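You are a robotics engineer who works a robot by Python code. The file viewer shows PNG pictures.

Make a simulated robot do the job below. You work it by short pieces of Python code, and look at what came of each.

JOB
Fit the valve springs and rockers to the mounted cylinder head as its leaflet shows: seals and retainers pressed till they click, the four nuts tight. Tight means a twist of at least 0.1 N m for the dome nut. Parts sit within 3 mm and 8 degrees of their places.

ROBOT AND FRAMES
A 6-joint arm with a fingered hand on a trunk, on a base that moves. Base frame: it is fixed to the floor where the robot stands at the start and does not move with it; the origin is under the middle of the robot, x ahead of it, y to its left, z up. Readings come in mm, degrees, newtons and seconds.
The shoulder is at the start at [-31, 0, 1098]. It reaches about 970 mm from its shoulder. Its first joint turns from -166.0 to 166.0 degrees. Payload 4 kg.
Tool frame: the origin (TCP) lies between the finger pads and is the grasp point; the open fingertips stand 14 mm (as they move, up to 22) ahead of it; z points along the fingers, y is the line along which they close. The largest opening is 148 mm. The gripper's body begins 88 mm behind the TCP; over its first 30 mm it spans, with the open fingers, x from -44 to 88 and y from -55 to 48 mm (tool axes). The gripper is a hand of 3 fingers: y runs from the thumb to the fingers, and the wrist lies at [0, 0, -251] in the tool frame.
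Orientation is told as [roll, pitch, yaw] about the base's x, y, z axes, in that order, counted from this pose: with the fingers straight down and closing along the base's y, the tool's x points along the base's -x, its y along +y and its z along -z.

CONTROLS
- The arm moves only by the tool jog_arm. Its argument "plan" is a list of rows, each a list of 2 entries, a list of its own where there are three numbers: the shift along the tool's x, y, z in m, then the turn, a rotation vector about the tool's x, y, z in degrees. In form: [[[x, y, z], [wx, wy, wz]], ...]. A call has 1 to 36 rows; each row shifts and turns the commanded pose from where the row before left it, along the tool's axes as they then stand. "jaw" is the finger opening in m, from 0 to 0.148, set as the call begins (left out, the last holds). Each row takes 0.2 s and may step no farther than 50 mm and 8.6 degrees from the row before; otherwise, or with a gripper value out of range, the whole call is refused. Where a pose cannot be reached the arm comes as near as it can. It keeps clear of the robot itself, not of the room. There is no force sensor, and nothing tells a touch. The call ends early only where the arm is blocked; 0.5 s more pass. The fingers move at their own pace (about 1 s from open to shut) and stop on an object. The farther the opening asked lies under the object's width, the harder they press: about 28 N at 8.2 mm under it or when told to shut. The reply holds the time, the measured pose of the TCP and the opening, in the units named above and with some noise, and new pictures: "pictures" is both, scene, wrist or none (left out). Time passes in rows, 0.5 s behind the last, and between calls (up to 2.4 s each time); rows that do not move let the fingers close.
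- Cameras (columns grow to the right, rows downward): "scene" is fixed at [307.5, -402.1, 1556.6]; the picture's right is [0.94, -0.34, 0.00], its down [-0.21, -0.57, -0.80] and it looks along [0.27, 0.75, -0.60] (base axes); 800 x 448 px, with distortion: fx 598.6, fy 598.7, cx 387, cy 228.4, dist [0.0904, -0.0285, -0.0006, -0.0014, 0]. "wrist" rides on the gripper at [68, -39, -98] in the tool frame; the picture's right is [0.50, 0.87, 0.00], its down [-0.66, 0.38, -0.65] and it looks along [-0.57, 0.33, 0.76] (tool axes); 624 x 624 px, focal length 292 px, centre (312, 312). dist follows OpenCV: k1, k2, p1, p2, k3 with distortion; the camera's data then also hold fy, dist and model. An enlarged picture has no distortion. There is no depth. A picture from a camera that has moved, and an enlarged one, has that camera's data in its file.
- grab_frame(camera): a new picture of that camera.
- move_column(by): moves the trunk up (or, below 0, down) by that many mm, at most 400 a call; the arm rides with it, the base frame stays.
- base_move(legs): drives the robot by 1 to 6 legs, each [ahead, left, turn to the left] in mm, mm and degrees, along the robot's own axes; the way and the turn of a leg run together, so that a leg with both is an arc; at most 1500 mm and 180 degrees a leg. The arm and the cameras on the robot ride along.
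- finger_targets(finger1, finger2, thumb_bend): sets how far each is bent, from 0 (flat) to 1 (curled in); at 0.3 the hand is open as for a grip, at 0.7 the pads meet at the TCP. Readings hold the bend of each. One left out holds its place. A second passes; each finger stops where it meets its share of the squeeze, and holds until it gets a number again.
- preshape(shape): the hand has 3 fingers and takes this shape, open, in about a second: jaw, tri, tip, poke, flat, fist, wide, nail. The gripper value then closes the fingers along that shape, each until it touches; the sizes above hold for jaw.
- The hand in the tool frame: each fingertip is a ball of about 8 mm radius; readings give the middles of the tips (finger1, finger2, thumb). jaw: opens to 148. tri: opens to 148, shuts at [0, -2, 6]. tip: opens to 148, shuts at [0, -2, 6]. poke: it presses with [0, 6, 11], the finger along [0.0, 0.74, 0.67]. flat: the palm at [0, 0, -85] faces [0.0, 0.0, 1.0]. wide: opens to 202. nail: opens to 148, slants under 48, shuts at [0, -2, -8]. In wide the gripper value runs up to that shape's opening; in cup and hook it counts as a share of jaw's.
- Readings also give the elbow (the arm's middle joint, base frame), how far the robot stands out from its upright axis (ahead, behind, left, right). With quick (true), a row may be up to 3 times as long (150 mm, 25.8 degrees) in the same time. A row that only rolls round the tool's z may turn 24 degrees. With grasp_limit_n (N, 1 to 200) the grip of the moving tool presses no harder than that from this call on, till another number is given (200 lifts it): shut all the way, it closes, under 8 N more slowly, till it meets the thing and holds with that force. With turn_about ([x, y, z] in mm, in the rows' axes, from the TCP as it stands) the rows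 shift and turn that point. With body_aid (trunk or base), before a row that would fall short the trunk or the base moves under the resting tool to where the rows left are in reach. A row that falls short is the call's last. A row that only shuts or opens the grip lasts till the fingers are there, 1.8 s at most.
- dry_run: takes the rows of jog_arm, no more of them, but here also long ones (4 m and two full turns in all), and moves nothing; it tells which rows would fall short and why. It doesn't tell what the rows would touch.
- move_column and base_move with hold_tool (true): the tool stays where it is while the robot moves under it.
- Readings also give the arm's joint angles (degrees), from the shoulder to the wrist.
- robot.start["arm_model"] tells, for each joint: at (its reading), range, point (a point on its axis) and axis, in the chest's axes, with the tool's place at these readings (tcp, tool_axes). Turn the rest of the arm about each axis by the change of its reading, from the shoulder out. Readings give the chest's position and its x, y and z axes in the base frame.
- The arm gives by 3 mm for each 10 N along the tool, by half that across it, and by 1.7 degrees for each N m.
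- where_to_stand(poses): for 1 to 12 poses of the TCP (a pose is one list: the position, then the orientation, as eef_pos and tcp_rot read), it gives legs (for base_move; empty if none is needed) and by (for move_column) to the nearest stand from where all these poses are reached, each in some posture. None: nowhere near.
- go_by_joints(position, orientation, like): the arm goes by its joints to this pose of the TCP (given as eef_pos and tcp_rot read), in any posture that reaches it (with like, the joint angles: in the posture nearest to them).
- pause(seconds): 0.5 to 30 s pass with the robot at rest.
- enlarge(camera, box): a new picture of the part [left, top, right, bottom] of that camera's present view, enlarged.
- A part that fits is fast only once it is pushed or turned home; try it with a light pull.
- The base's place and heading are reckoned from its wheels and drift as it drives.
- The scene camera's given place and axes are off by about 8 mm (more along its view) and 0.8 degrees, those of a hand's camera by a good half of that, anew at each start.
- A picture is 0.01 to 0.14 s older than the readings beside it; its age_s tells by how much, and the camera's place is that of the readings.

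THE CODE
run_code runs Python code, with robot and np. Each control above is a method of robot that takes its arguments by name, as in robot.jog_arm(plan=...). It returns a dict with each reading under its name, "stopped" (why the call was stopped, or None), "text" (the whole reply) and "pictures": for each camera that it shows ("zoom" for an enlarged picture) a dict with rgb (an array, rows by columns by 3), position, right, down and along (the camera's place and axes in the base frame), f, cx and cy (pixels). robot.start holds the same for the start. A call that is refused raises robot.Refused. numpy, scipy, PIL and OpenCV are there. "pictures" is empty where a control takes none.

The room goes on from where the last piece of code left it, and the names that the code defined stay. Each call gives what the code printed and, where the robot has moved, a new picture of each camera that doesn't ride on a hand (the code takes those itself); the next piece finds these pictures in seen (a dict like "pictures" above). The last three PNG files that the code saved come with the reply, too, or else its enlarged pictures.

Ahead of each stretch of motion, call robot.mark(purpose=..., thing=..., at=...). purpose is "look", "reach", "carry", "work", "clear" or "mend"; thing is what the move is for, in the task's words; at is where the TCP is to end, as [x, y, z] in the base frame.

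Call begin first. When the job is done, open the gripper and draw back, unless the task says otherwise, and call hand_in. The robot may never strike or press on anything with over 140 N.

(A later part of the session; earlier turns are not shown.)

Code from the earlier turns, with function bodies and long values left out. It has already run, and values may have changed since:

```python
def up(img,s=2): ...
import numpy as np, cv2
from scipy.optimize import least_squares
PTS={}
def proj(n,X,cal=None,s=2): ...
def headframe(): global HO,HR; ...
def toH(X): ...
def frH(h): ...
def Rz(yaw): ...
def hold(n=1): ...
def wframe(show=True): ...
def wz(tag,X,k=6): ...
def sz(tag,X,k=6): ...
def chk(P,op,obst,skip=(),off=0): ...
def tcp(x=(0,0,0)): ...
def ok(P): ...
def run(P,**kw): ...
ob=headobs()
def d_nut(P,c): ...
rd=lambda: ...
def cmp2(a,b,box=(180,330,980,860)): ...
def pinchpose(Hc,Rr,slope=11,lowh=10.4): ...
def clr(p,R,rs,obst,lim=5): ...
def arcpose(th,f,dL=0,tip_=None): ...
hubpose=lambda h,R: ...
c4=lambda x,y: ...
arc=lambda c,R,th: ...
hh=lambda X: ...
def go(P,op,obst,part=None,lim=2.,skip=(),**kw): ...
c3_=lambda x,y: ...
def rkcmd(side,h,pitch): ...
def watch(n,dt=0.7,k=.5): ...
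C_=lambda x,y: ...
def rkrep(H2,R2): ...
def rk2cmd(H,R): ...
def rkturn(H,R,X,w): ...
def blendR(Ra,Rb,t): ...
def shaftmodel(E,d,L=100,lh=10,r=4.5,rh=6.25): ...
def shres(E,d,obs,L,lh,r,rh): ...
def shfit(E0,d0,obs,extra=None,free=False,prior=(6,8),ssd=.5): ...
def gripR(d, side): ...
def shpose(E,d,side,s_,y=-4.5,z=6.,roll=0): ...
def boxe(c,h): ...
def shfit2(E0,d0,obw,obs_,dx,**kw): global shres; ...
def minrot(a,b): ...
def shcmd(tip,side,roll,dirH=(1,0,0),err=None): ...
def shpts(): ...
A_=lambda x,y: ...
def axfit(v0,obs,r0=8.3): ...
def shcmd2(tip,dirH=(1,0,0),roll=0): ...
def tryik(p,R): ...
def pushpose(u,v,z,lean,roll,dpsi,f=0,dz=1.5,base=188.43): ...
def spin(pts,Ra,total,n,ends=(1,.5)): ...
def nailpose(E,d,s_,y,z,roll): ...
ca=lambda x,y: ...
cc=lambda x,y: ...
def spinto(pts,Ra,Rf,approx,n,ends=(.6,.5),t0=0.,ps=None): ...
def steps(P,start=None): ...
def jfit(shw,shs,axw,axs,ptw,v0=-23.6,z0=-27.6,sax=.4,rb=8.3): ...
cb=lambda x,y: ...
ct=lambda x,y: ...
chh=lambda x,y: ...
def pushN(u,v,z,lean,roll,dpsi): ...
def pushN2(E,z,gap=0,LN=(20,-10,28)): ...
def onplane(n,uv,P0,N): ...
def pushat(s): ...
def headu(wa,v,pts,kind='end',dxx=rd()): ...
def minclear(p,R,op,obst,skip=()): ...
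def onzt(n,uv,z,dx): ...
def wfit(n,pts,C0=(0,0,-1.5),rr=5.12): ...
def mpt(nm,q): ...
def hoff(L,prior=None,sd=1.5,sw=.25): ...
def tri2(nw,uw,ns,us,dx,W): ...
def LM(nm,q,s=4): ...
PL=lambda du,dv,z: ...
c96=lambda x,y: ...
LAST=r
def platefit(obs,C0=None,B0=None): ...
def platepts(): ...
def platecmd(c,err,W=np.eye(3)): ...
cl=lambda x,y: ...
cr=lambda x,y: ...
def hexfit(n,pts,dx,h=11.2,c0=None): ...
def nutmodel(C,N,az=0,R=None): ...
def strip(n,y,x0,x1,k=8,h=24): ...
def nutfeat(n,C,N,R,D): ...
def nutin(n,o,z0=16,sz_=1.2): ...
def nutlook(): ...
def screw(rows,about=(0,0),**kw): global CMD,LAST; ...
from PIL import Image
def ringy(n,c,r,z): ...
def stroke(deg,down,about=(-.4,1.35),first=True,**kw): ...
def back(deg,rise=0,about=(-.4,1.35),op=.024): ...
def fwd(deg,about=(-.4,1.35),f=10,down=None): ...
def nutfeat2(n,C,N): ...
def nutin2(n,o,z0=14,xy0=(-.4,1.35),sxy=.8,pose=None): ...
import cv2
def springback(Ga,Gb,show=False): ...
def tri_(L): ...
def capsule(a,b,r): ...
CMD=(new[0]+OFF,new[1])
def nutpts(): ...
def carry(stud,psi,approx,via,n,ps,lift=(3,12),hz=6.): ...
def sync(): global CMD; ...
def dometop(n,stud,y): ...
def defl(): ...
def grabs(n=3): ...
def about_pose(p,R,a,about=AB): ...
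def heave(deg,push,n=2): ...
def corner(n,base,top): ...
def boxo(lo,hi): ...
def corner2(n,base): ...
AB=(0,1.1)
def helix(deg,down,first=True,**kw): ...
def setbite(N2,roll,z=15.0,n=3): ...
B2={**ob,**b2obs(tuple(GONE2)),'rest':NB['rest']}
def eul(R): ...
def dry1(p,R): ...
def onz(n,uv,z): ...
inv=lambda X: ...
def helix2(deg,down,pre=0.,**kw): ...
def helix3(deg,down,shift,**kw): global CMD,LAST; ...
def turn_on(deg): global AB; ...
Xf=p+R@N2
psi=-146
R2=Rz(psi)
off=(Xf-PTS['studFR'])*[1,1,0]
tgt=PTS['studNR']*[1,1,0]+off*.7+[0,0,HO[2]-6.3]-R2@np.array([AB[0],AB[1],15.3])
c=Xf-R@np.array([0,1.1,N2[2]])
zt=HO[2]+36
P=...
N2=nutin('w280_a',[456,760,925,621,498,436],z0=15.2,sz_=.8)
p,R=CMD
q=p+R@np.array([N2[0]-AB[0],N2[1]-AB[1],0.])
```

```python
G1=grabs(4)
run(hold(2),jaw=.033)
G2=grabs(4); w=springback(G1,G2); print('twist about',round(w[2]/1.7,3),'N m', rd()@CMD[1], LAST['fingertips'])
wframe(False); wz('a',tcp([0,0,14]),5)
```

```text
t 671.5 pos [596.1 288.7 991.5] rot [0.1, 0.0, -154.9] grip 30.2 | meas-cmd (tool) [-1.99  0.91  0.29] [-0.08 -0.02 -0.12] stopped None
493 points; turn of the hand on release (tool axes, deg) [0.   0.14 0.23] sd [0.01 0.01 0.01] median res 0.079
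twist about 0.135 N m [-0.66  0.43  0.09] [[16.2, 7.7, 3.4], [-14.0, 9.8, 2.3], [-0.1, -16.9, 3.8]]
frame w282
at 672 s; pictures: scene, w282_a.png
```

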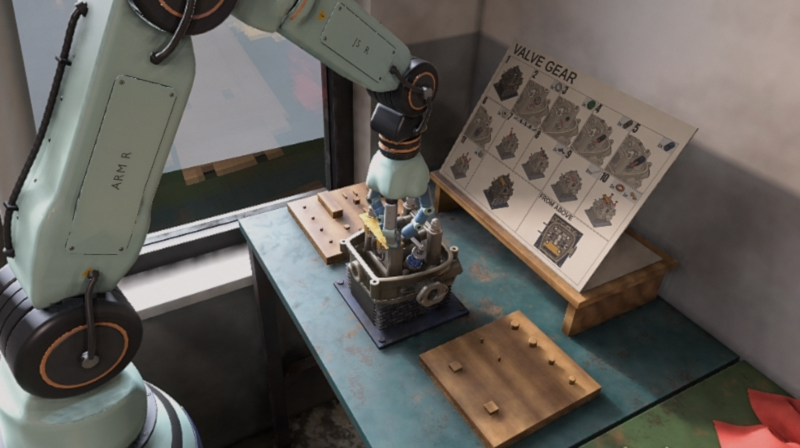

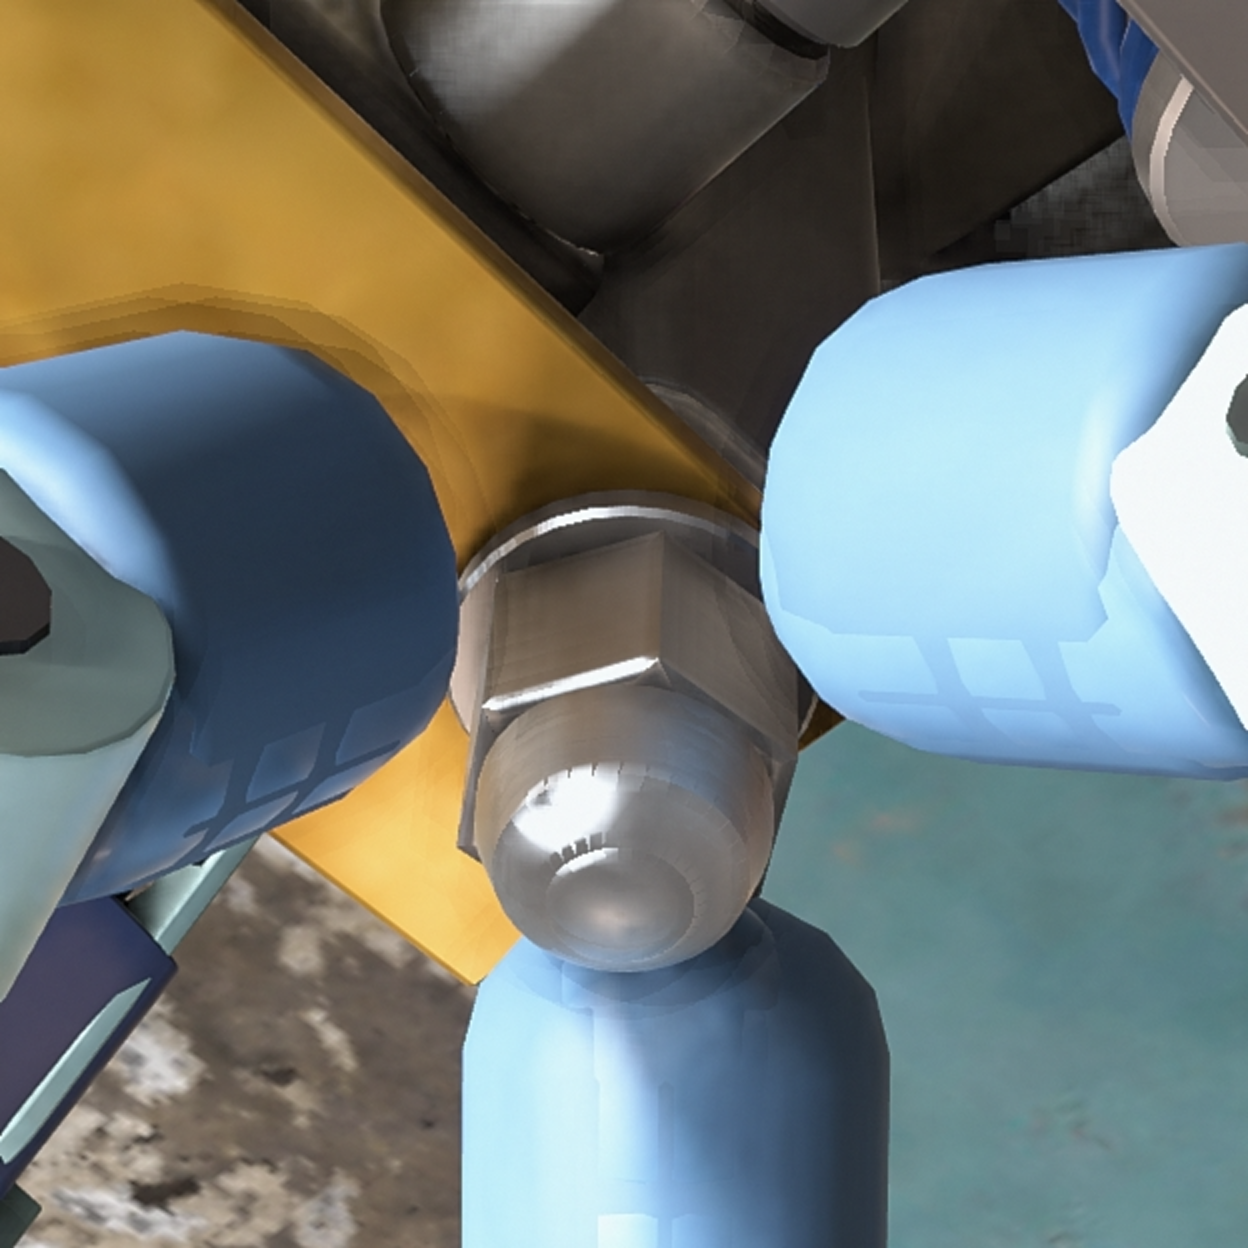

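```python
print(LAST['text']); wframe(True); sz('s',PTS['studNR']+[0,0,10],9)
```

```text
time_s: 671.5
eef_pos: [596.1, 288.7, 991.5]
tcp_rot: [0.1, 0.0, -154.9]
grip_width: 30.2
shape: jaw
bend: [0.66, 0.66, 0.63]
fingertips: [[16.2, 7.7, 3.4], [-14.0, 9.8, 2.3], [-0.1, -16.9, 3.8]]
joint angles: [-21.0, 12.8, 0.0, 108.1, -4.2, 50.9, 88.5]
elbow: [326.3, 172.2, 1432.9]
joints allow a turn about the tool's z of: [80.0, -260.0]
trunk travel left (down, up): [-250.0, 67.0]
robot x, y, heading: [194.4, 128.7, 0.2]
stands out: [474.0, 294.0, 344.0, 260.0]
chest position: [131.9, 132.7, 1102.4]
chest axes: [[0.9878, 0.0039, -0.1556], [-0.0039, 1.0, 0.0], [0.1556, 0.0006, 0.9878]]
frame w283
s159_s
at 672 s; pictures: w283.png, s159_s.png
```

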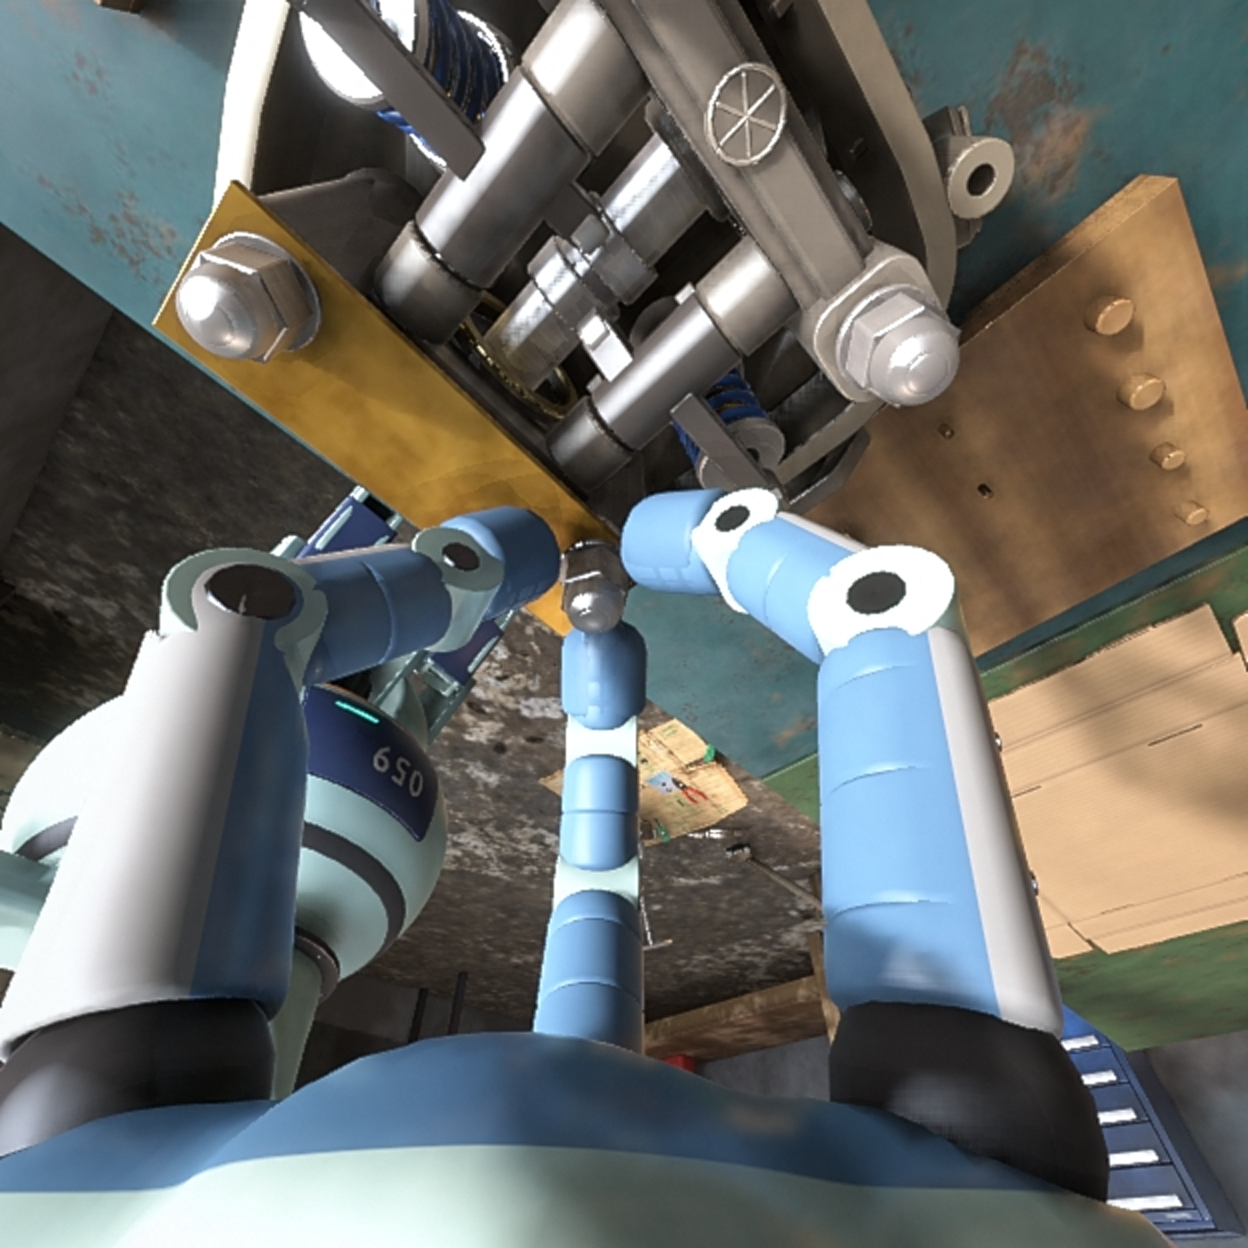

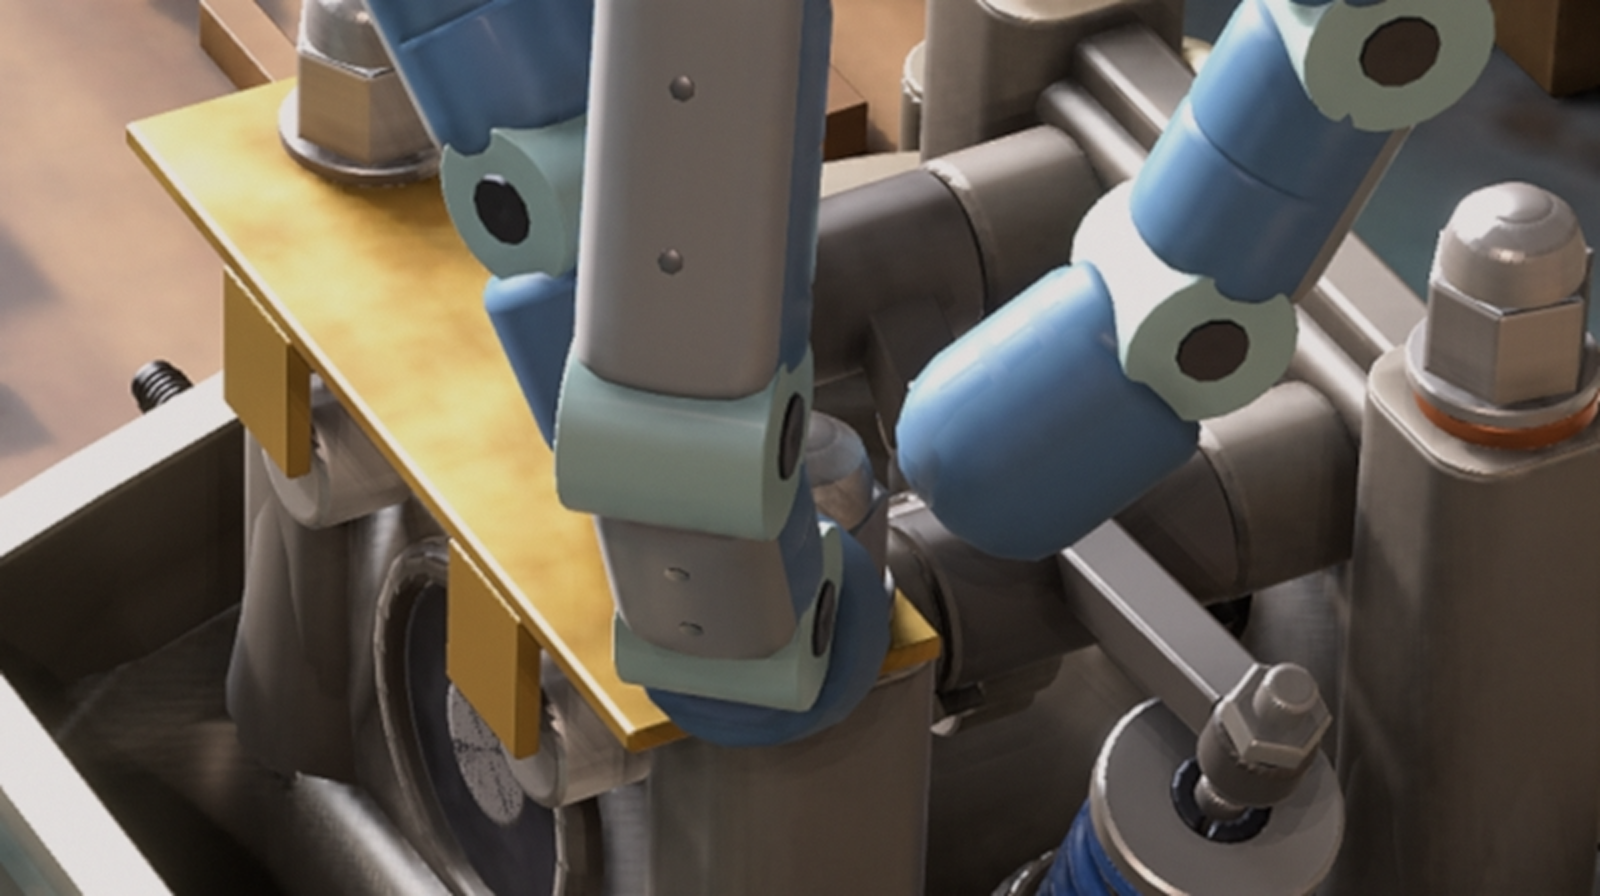

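```python
sync(); p,R=CMD
c=p+R@np.array([-2.5,0,0]); end=frH([-40,-18,165])
P=[(p+(c-p)*.6+[0,0,5],R),(c+[0,0,18],R)]+[(c+(end-c)*np.array([a,a,0])+[0,0,18+(end[2]-c[2]-18)*b],R) for a,b in((.03,.16),(.18,.38),(.45,.6),(.72,.8),(.92,.94),(1,1))]
chk(P[:2],50,B2,('plateH',)); chk(P,100,B2,('plateH',))
robot.mark(purpose='clear',thing='cylinder head',at=end.round(0).tolist())
go(P,100,B2,skip=('plateH',),jaw=.10)
print(LAST['fingertips'],LAST['grip_width'])
wframe(True); sz('s',frH([0,0,-25]),5)
```

```text
drift [ 0.06  0.15 -0.1 ] CMD [-34.93 -37.05   8.38]
rows 2 least clearance (10.0, 'wall-1:f2.0', 0)
rows 8 least clearance (3.8, 'fitFR:f0.0', 0)
rows 8 least clearance (3.8, 'fitFR:f0.0', 0)
t 673.6 pos [ 589.6  307.  1147.6] rot [0.1, 0.0, -154.9] grip 98.3 | meas-cmd (tool) [-0.82  1.41  0.71] [-0.07 -0.01 -0.12] stopped None
[[49.4, 28.8, 6.1], [-50.1, 28.9, 6.3], [0.3, -57.5, 6.4]] 98.3
frame w284
s160_s
at 674 s; pictures: scene, w284.png, s160_s.png
```

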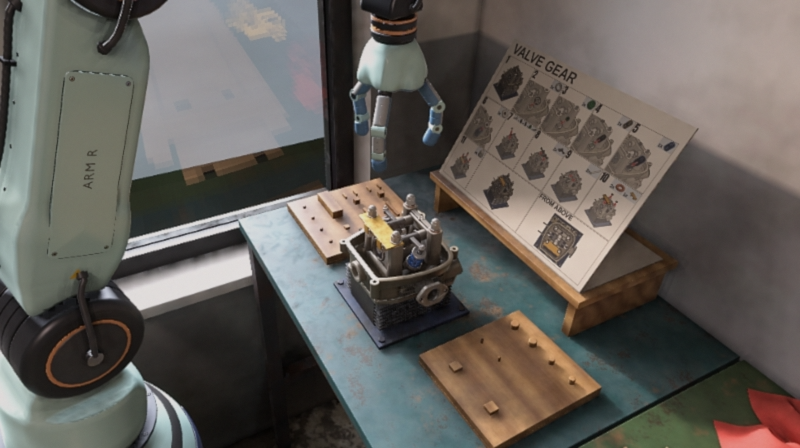

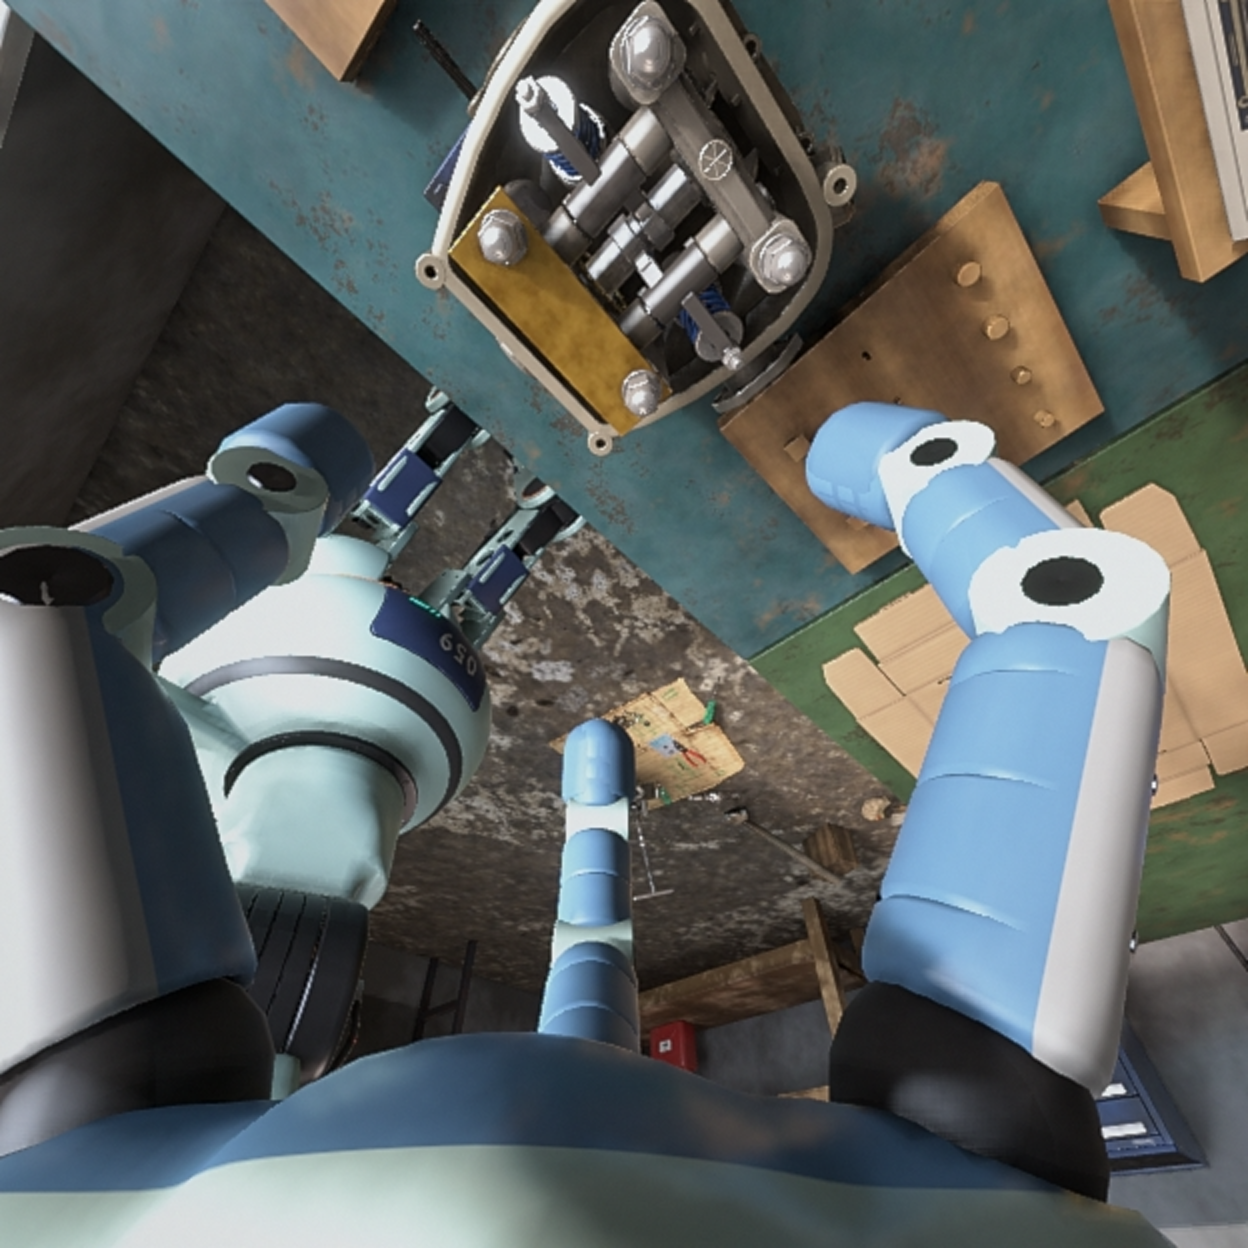

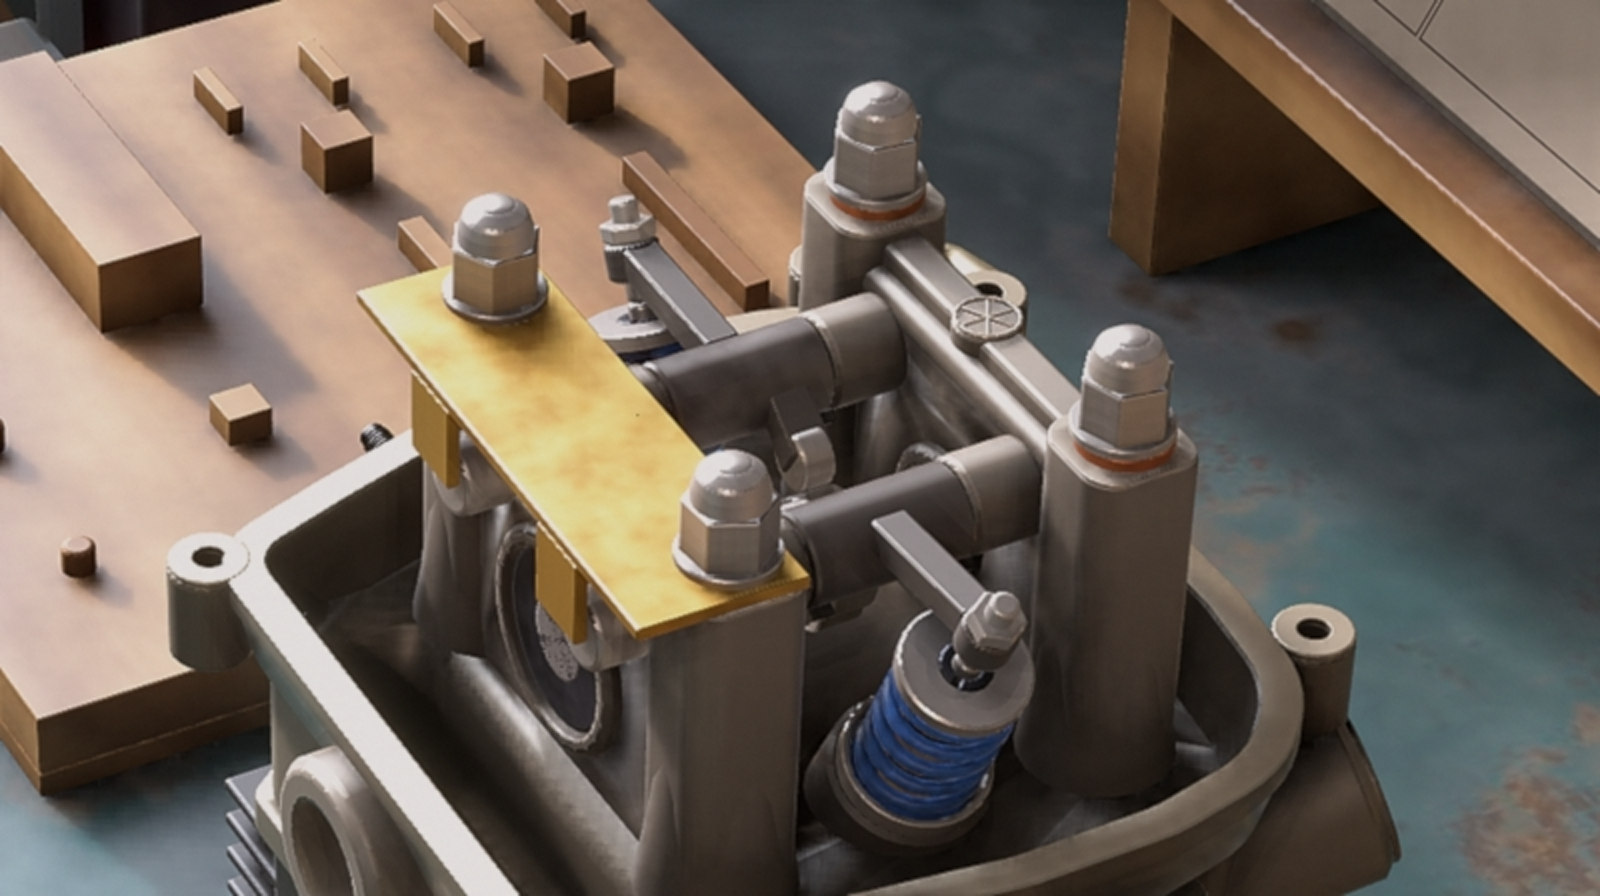

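```python
a=robot.enlarge(camera='scene',box=[425,30,705,300])['pictures']['zoom']['rgb']; Image.fromarray(up(a).astype(np.uint8)).save('leaf.png')
b=robot.enlarge(camera='scene',box=[490,205,625,281])['pictures']['zoom']['rgb']; Image.fromarray(up(b).astype(np.uint8)).save('above.png')
print(wz('h',frH([-5,0,-20]),2.6))
```

```text
{'position': array([ 635.4,  371.5, 1245.4]), 'right': array([ 0.82, -0.57,  0.  ]), 'down': array([-0.43, -0.62,  0.65]), 'along': array([-0.37, -0.54, -0.76]), 'f': 759.7, 'cx': 295.9, 'cy': 794.0, 'age_s': 0.044, 'rgb': array([[[ 38,  45,  46],
        [ 38,  46,  48],
        [ 38,  48,  49],
        ...,
        [ 80, 112, 113],
        [ 83, 115, 116],
        [ 82, 115, 116]],

       [[ 35,  44,  45],
        [ 36,  46,  46],
        [ 35,  45,  46],
        ...,
        [ 80, 112, 113],
        [ 79, 112, 112],
        [ 80, 113, 113]],

       [[ 34,  44,  44],
        [ 34,  45,  44],
        [ 35,  45,  45],
        ...,
        [ 79, 112, 112],
        [ 80, 113, 113],
        [ 80, 114, 114]],

       ...,

       [[ 58,  73, 116],
        [ 57,  72, 115],
        [ 58,  73, 116],
        ...,
        [201, 253, 254],
        [202, 254, 255],
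        [200, 253, 254]],

       [[ 59,  74, 117],
        [ 59,  74, 117],
        [ 59,  74, 116],
        ...,
        [201, 254, 255],
        [199, 251, 253],
        [199, 252, 253]],

       [[ 59,  73, 116],
        [ 58,  73, 115],
        [ 58,  73, 115],
        ...,
        [200, 252, 254],
        [200, 252, 255],
        [199, 251, 253]]], shape=(624, 624, 3), dtype=uint8)}
at 674 s; pictures: leaf.png, above.png, w284_h.png
```

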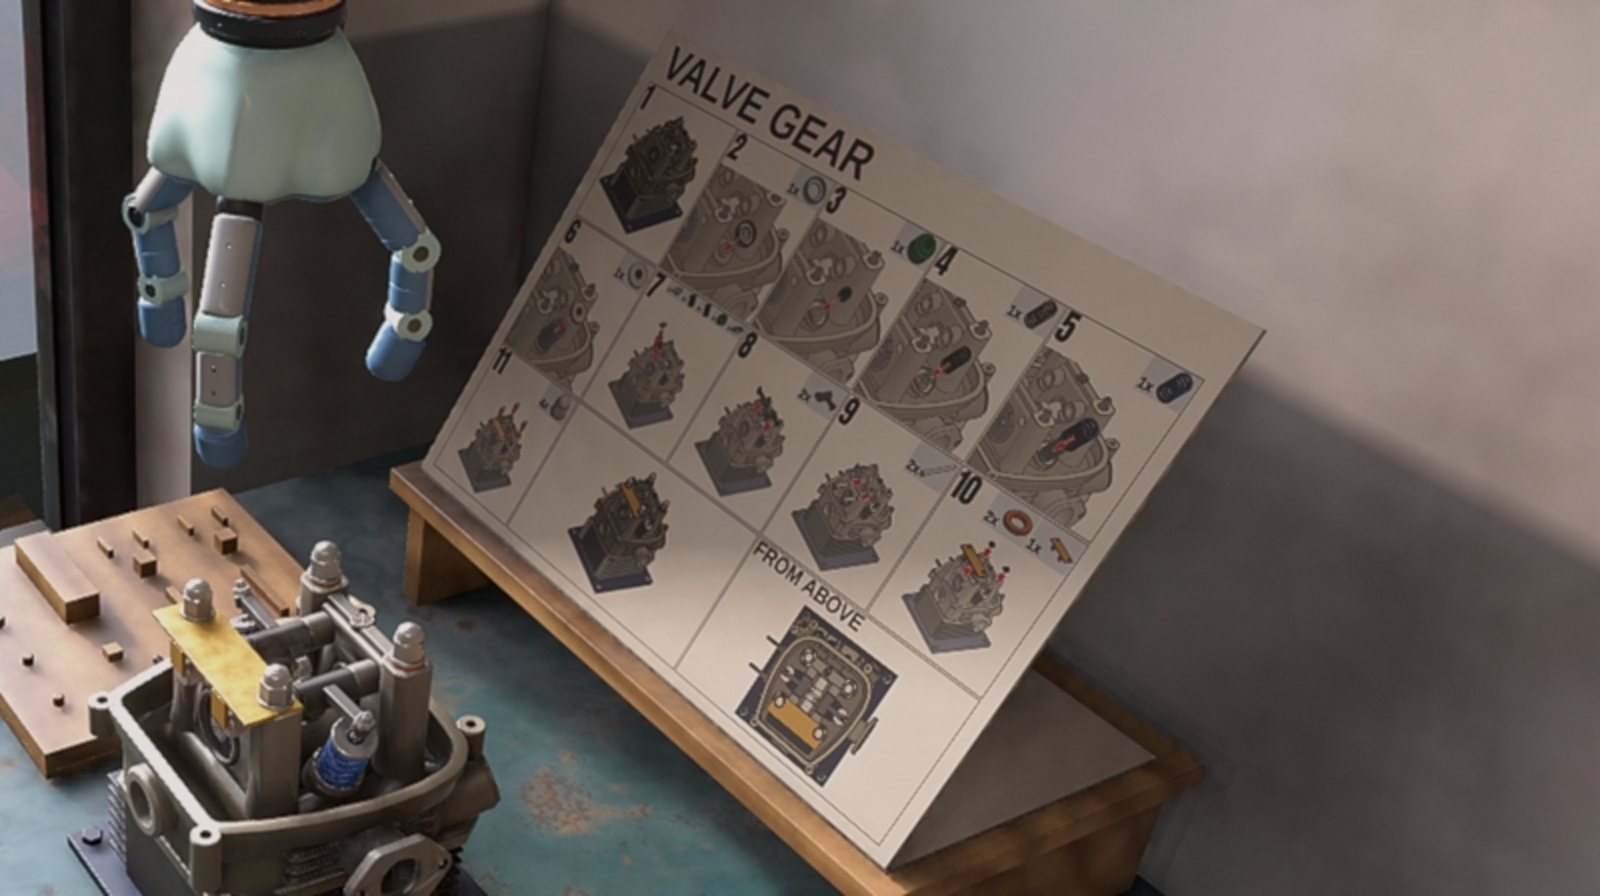

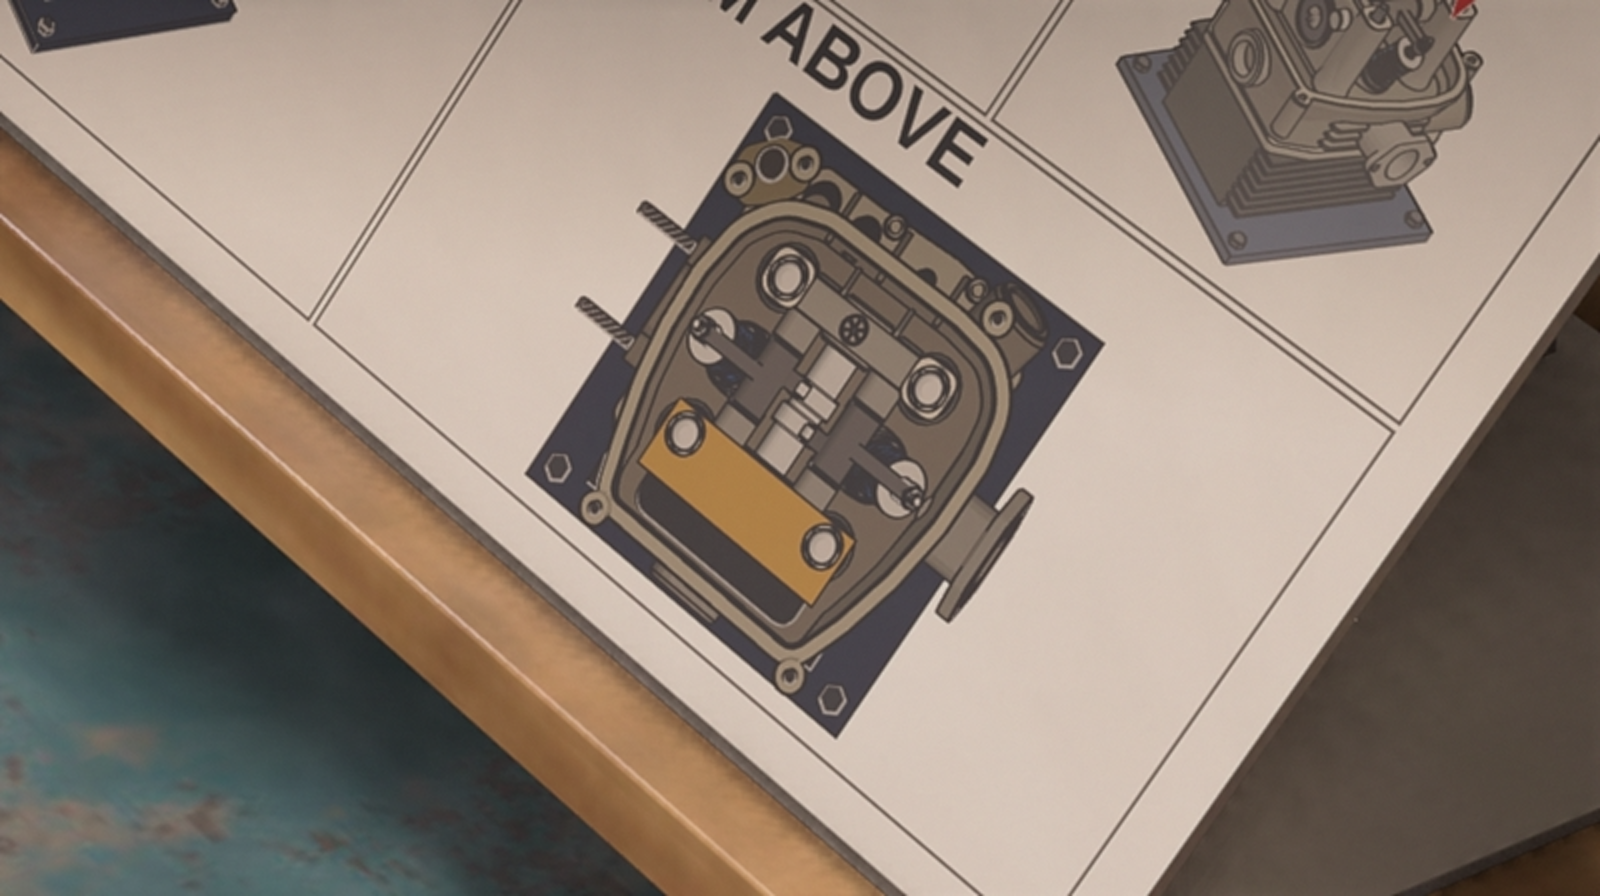

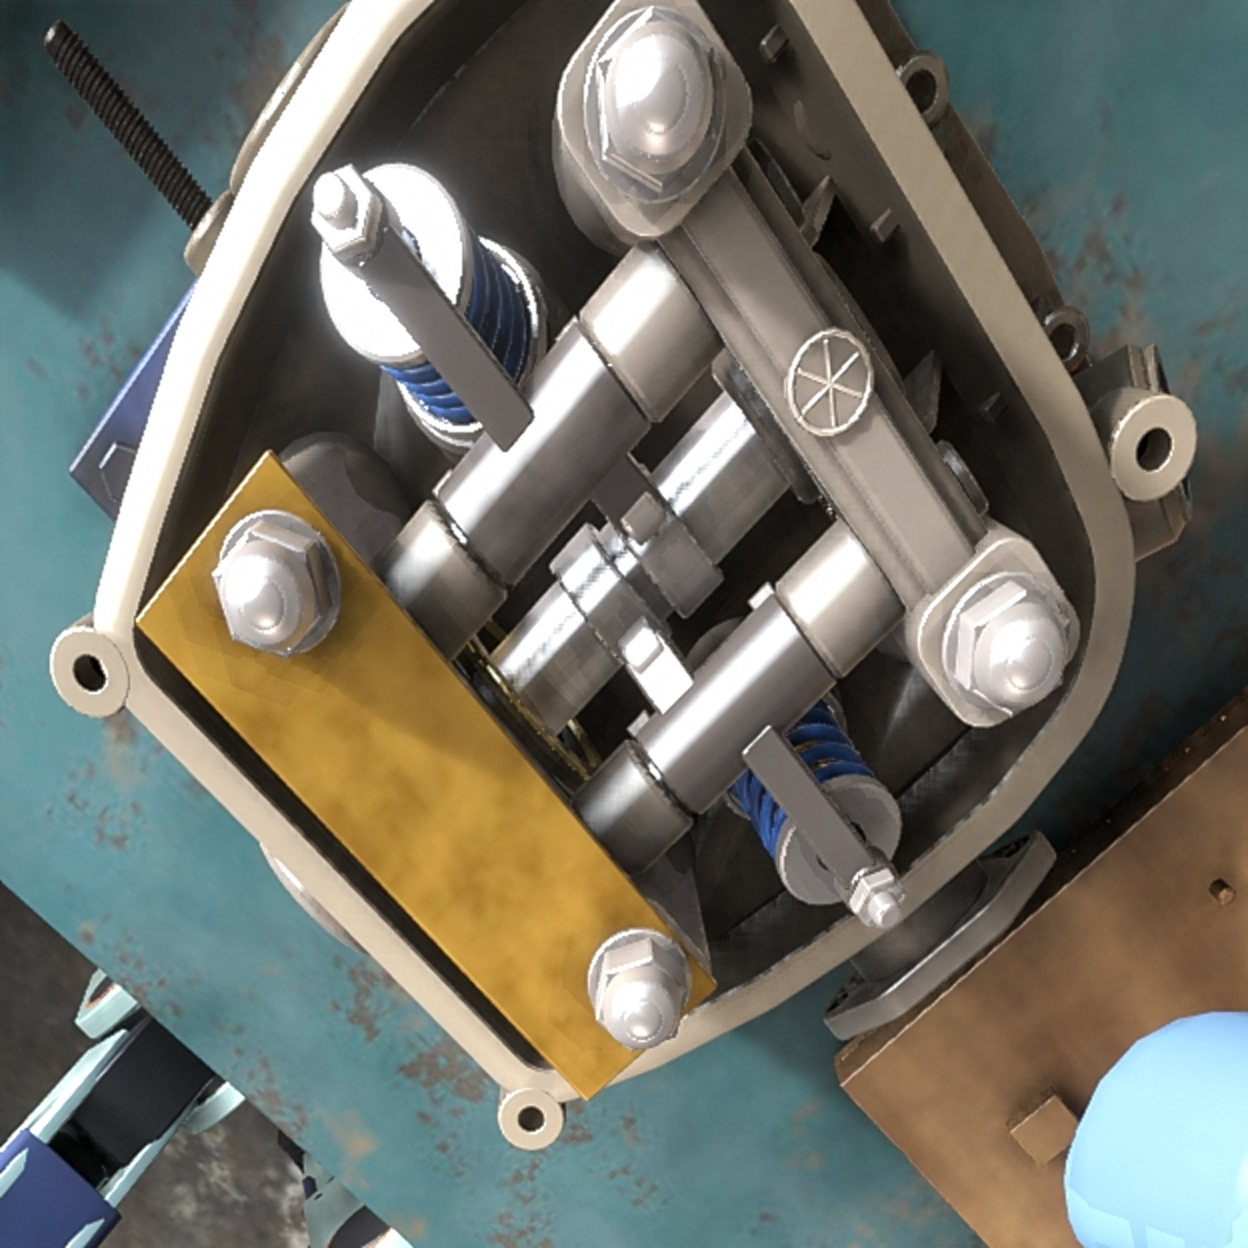

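```python
n='w284_h'
def onzH(n,uv,z):
    s=least_squares(lambda x:proj(n,frH([x[0],x[1],z]))-np.array(uv),[0.,0.]); return s.x
C=np.array([onzH(n,q,-7) for q in((270,450),(136,622),(586,1100),(716,986))]); print(C.round(1))
st=toH(PTS['star']); print('star',onzH(n,(829,382),st[2]).round(1),st.round(1))
for k,uv in(('earNL',(90,672)),('earNR',(531,1119)),('earFR',(1153,447))): e=toH(PTS[k]); print(k,onzH(n,uv,e[2]).round(1),e.round(1))
print('flanges',onzH(n,(279,583),-6.5).round(1),onzH(n,(640,986),-6.5).round(1))
print('centre',C.mean(0).round(2),'turn',np.degrees(np.arctan2((C[0]+C[1]-C[2]-C[3])[0],(C[0]+C[1]-C[2]-C[3])[1])).round(2))
# the leaflet's own plate, through the four nuts' centres
src=np.float32([(685,433),(823,546),(929,388),(788,276)]); dst=np.float32([(-37.14,40.12),(-37.14,-40.12),(37.14,-40.12),(37.14,40.12)])
Hm=cv2.getPerspectiveTransform(src,dst); Lf=cv2.perspectiveTransform(np.float32([[(680,399),(639,463),(813,605),(854,540)]]),Hm)[0]; print('leaflet',Lf.round(1),Lf.mean(0).round(2))
```

```text
[[-26.4  51.9]
 [-57.6  52.5]
 [-59.5 -48.7]
 [-28.8 -49.4]]
star [36.6  2.7] [ 37.1   2.1 -11.2]
earNL [-84.3  56.9] [-83.4  56.5 -57.2]
earNR [-85.8 -59.1] [-84.7 -59.8 -57.6]
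earFR [ 74.3 -47.1] [ 74.7 -48.2 -56.8]
flanges [-37.8  40.8] [-38.3 -40.1]
centre [-43.06   1.57] turn 1.2
leaflet [[-27.8  50.6]
 [-58.3  50.3]
 [-57.8 -51.1]
 [-27.5 -50.1]] [-42.86  -0.07]
at 674 s; pictures: none, as the robot has not moved
```

Request:
hand_in()

```text
Handed in.
```

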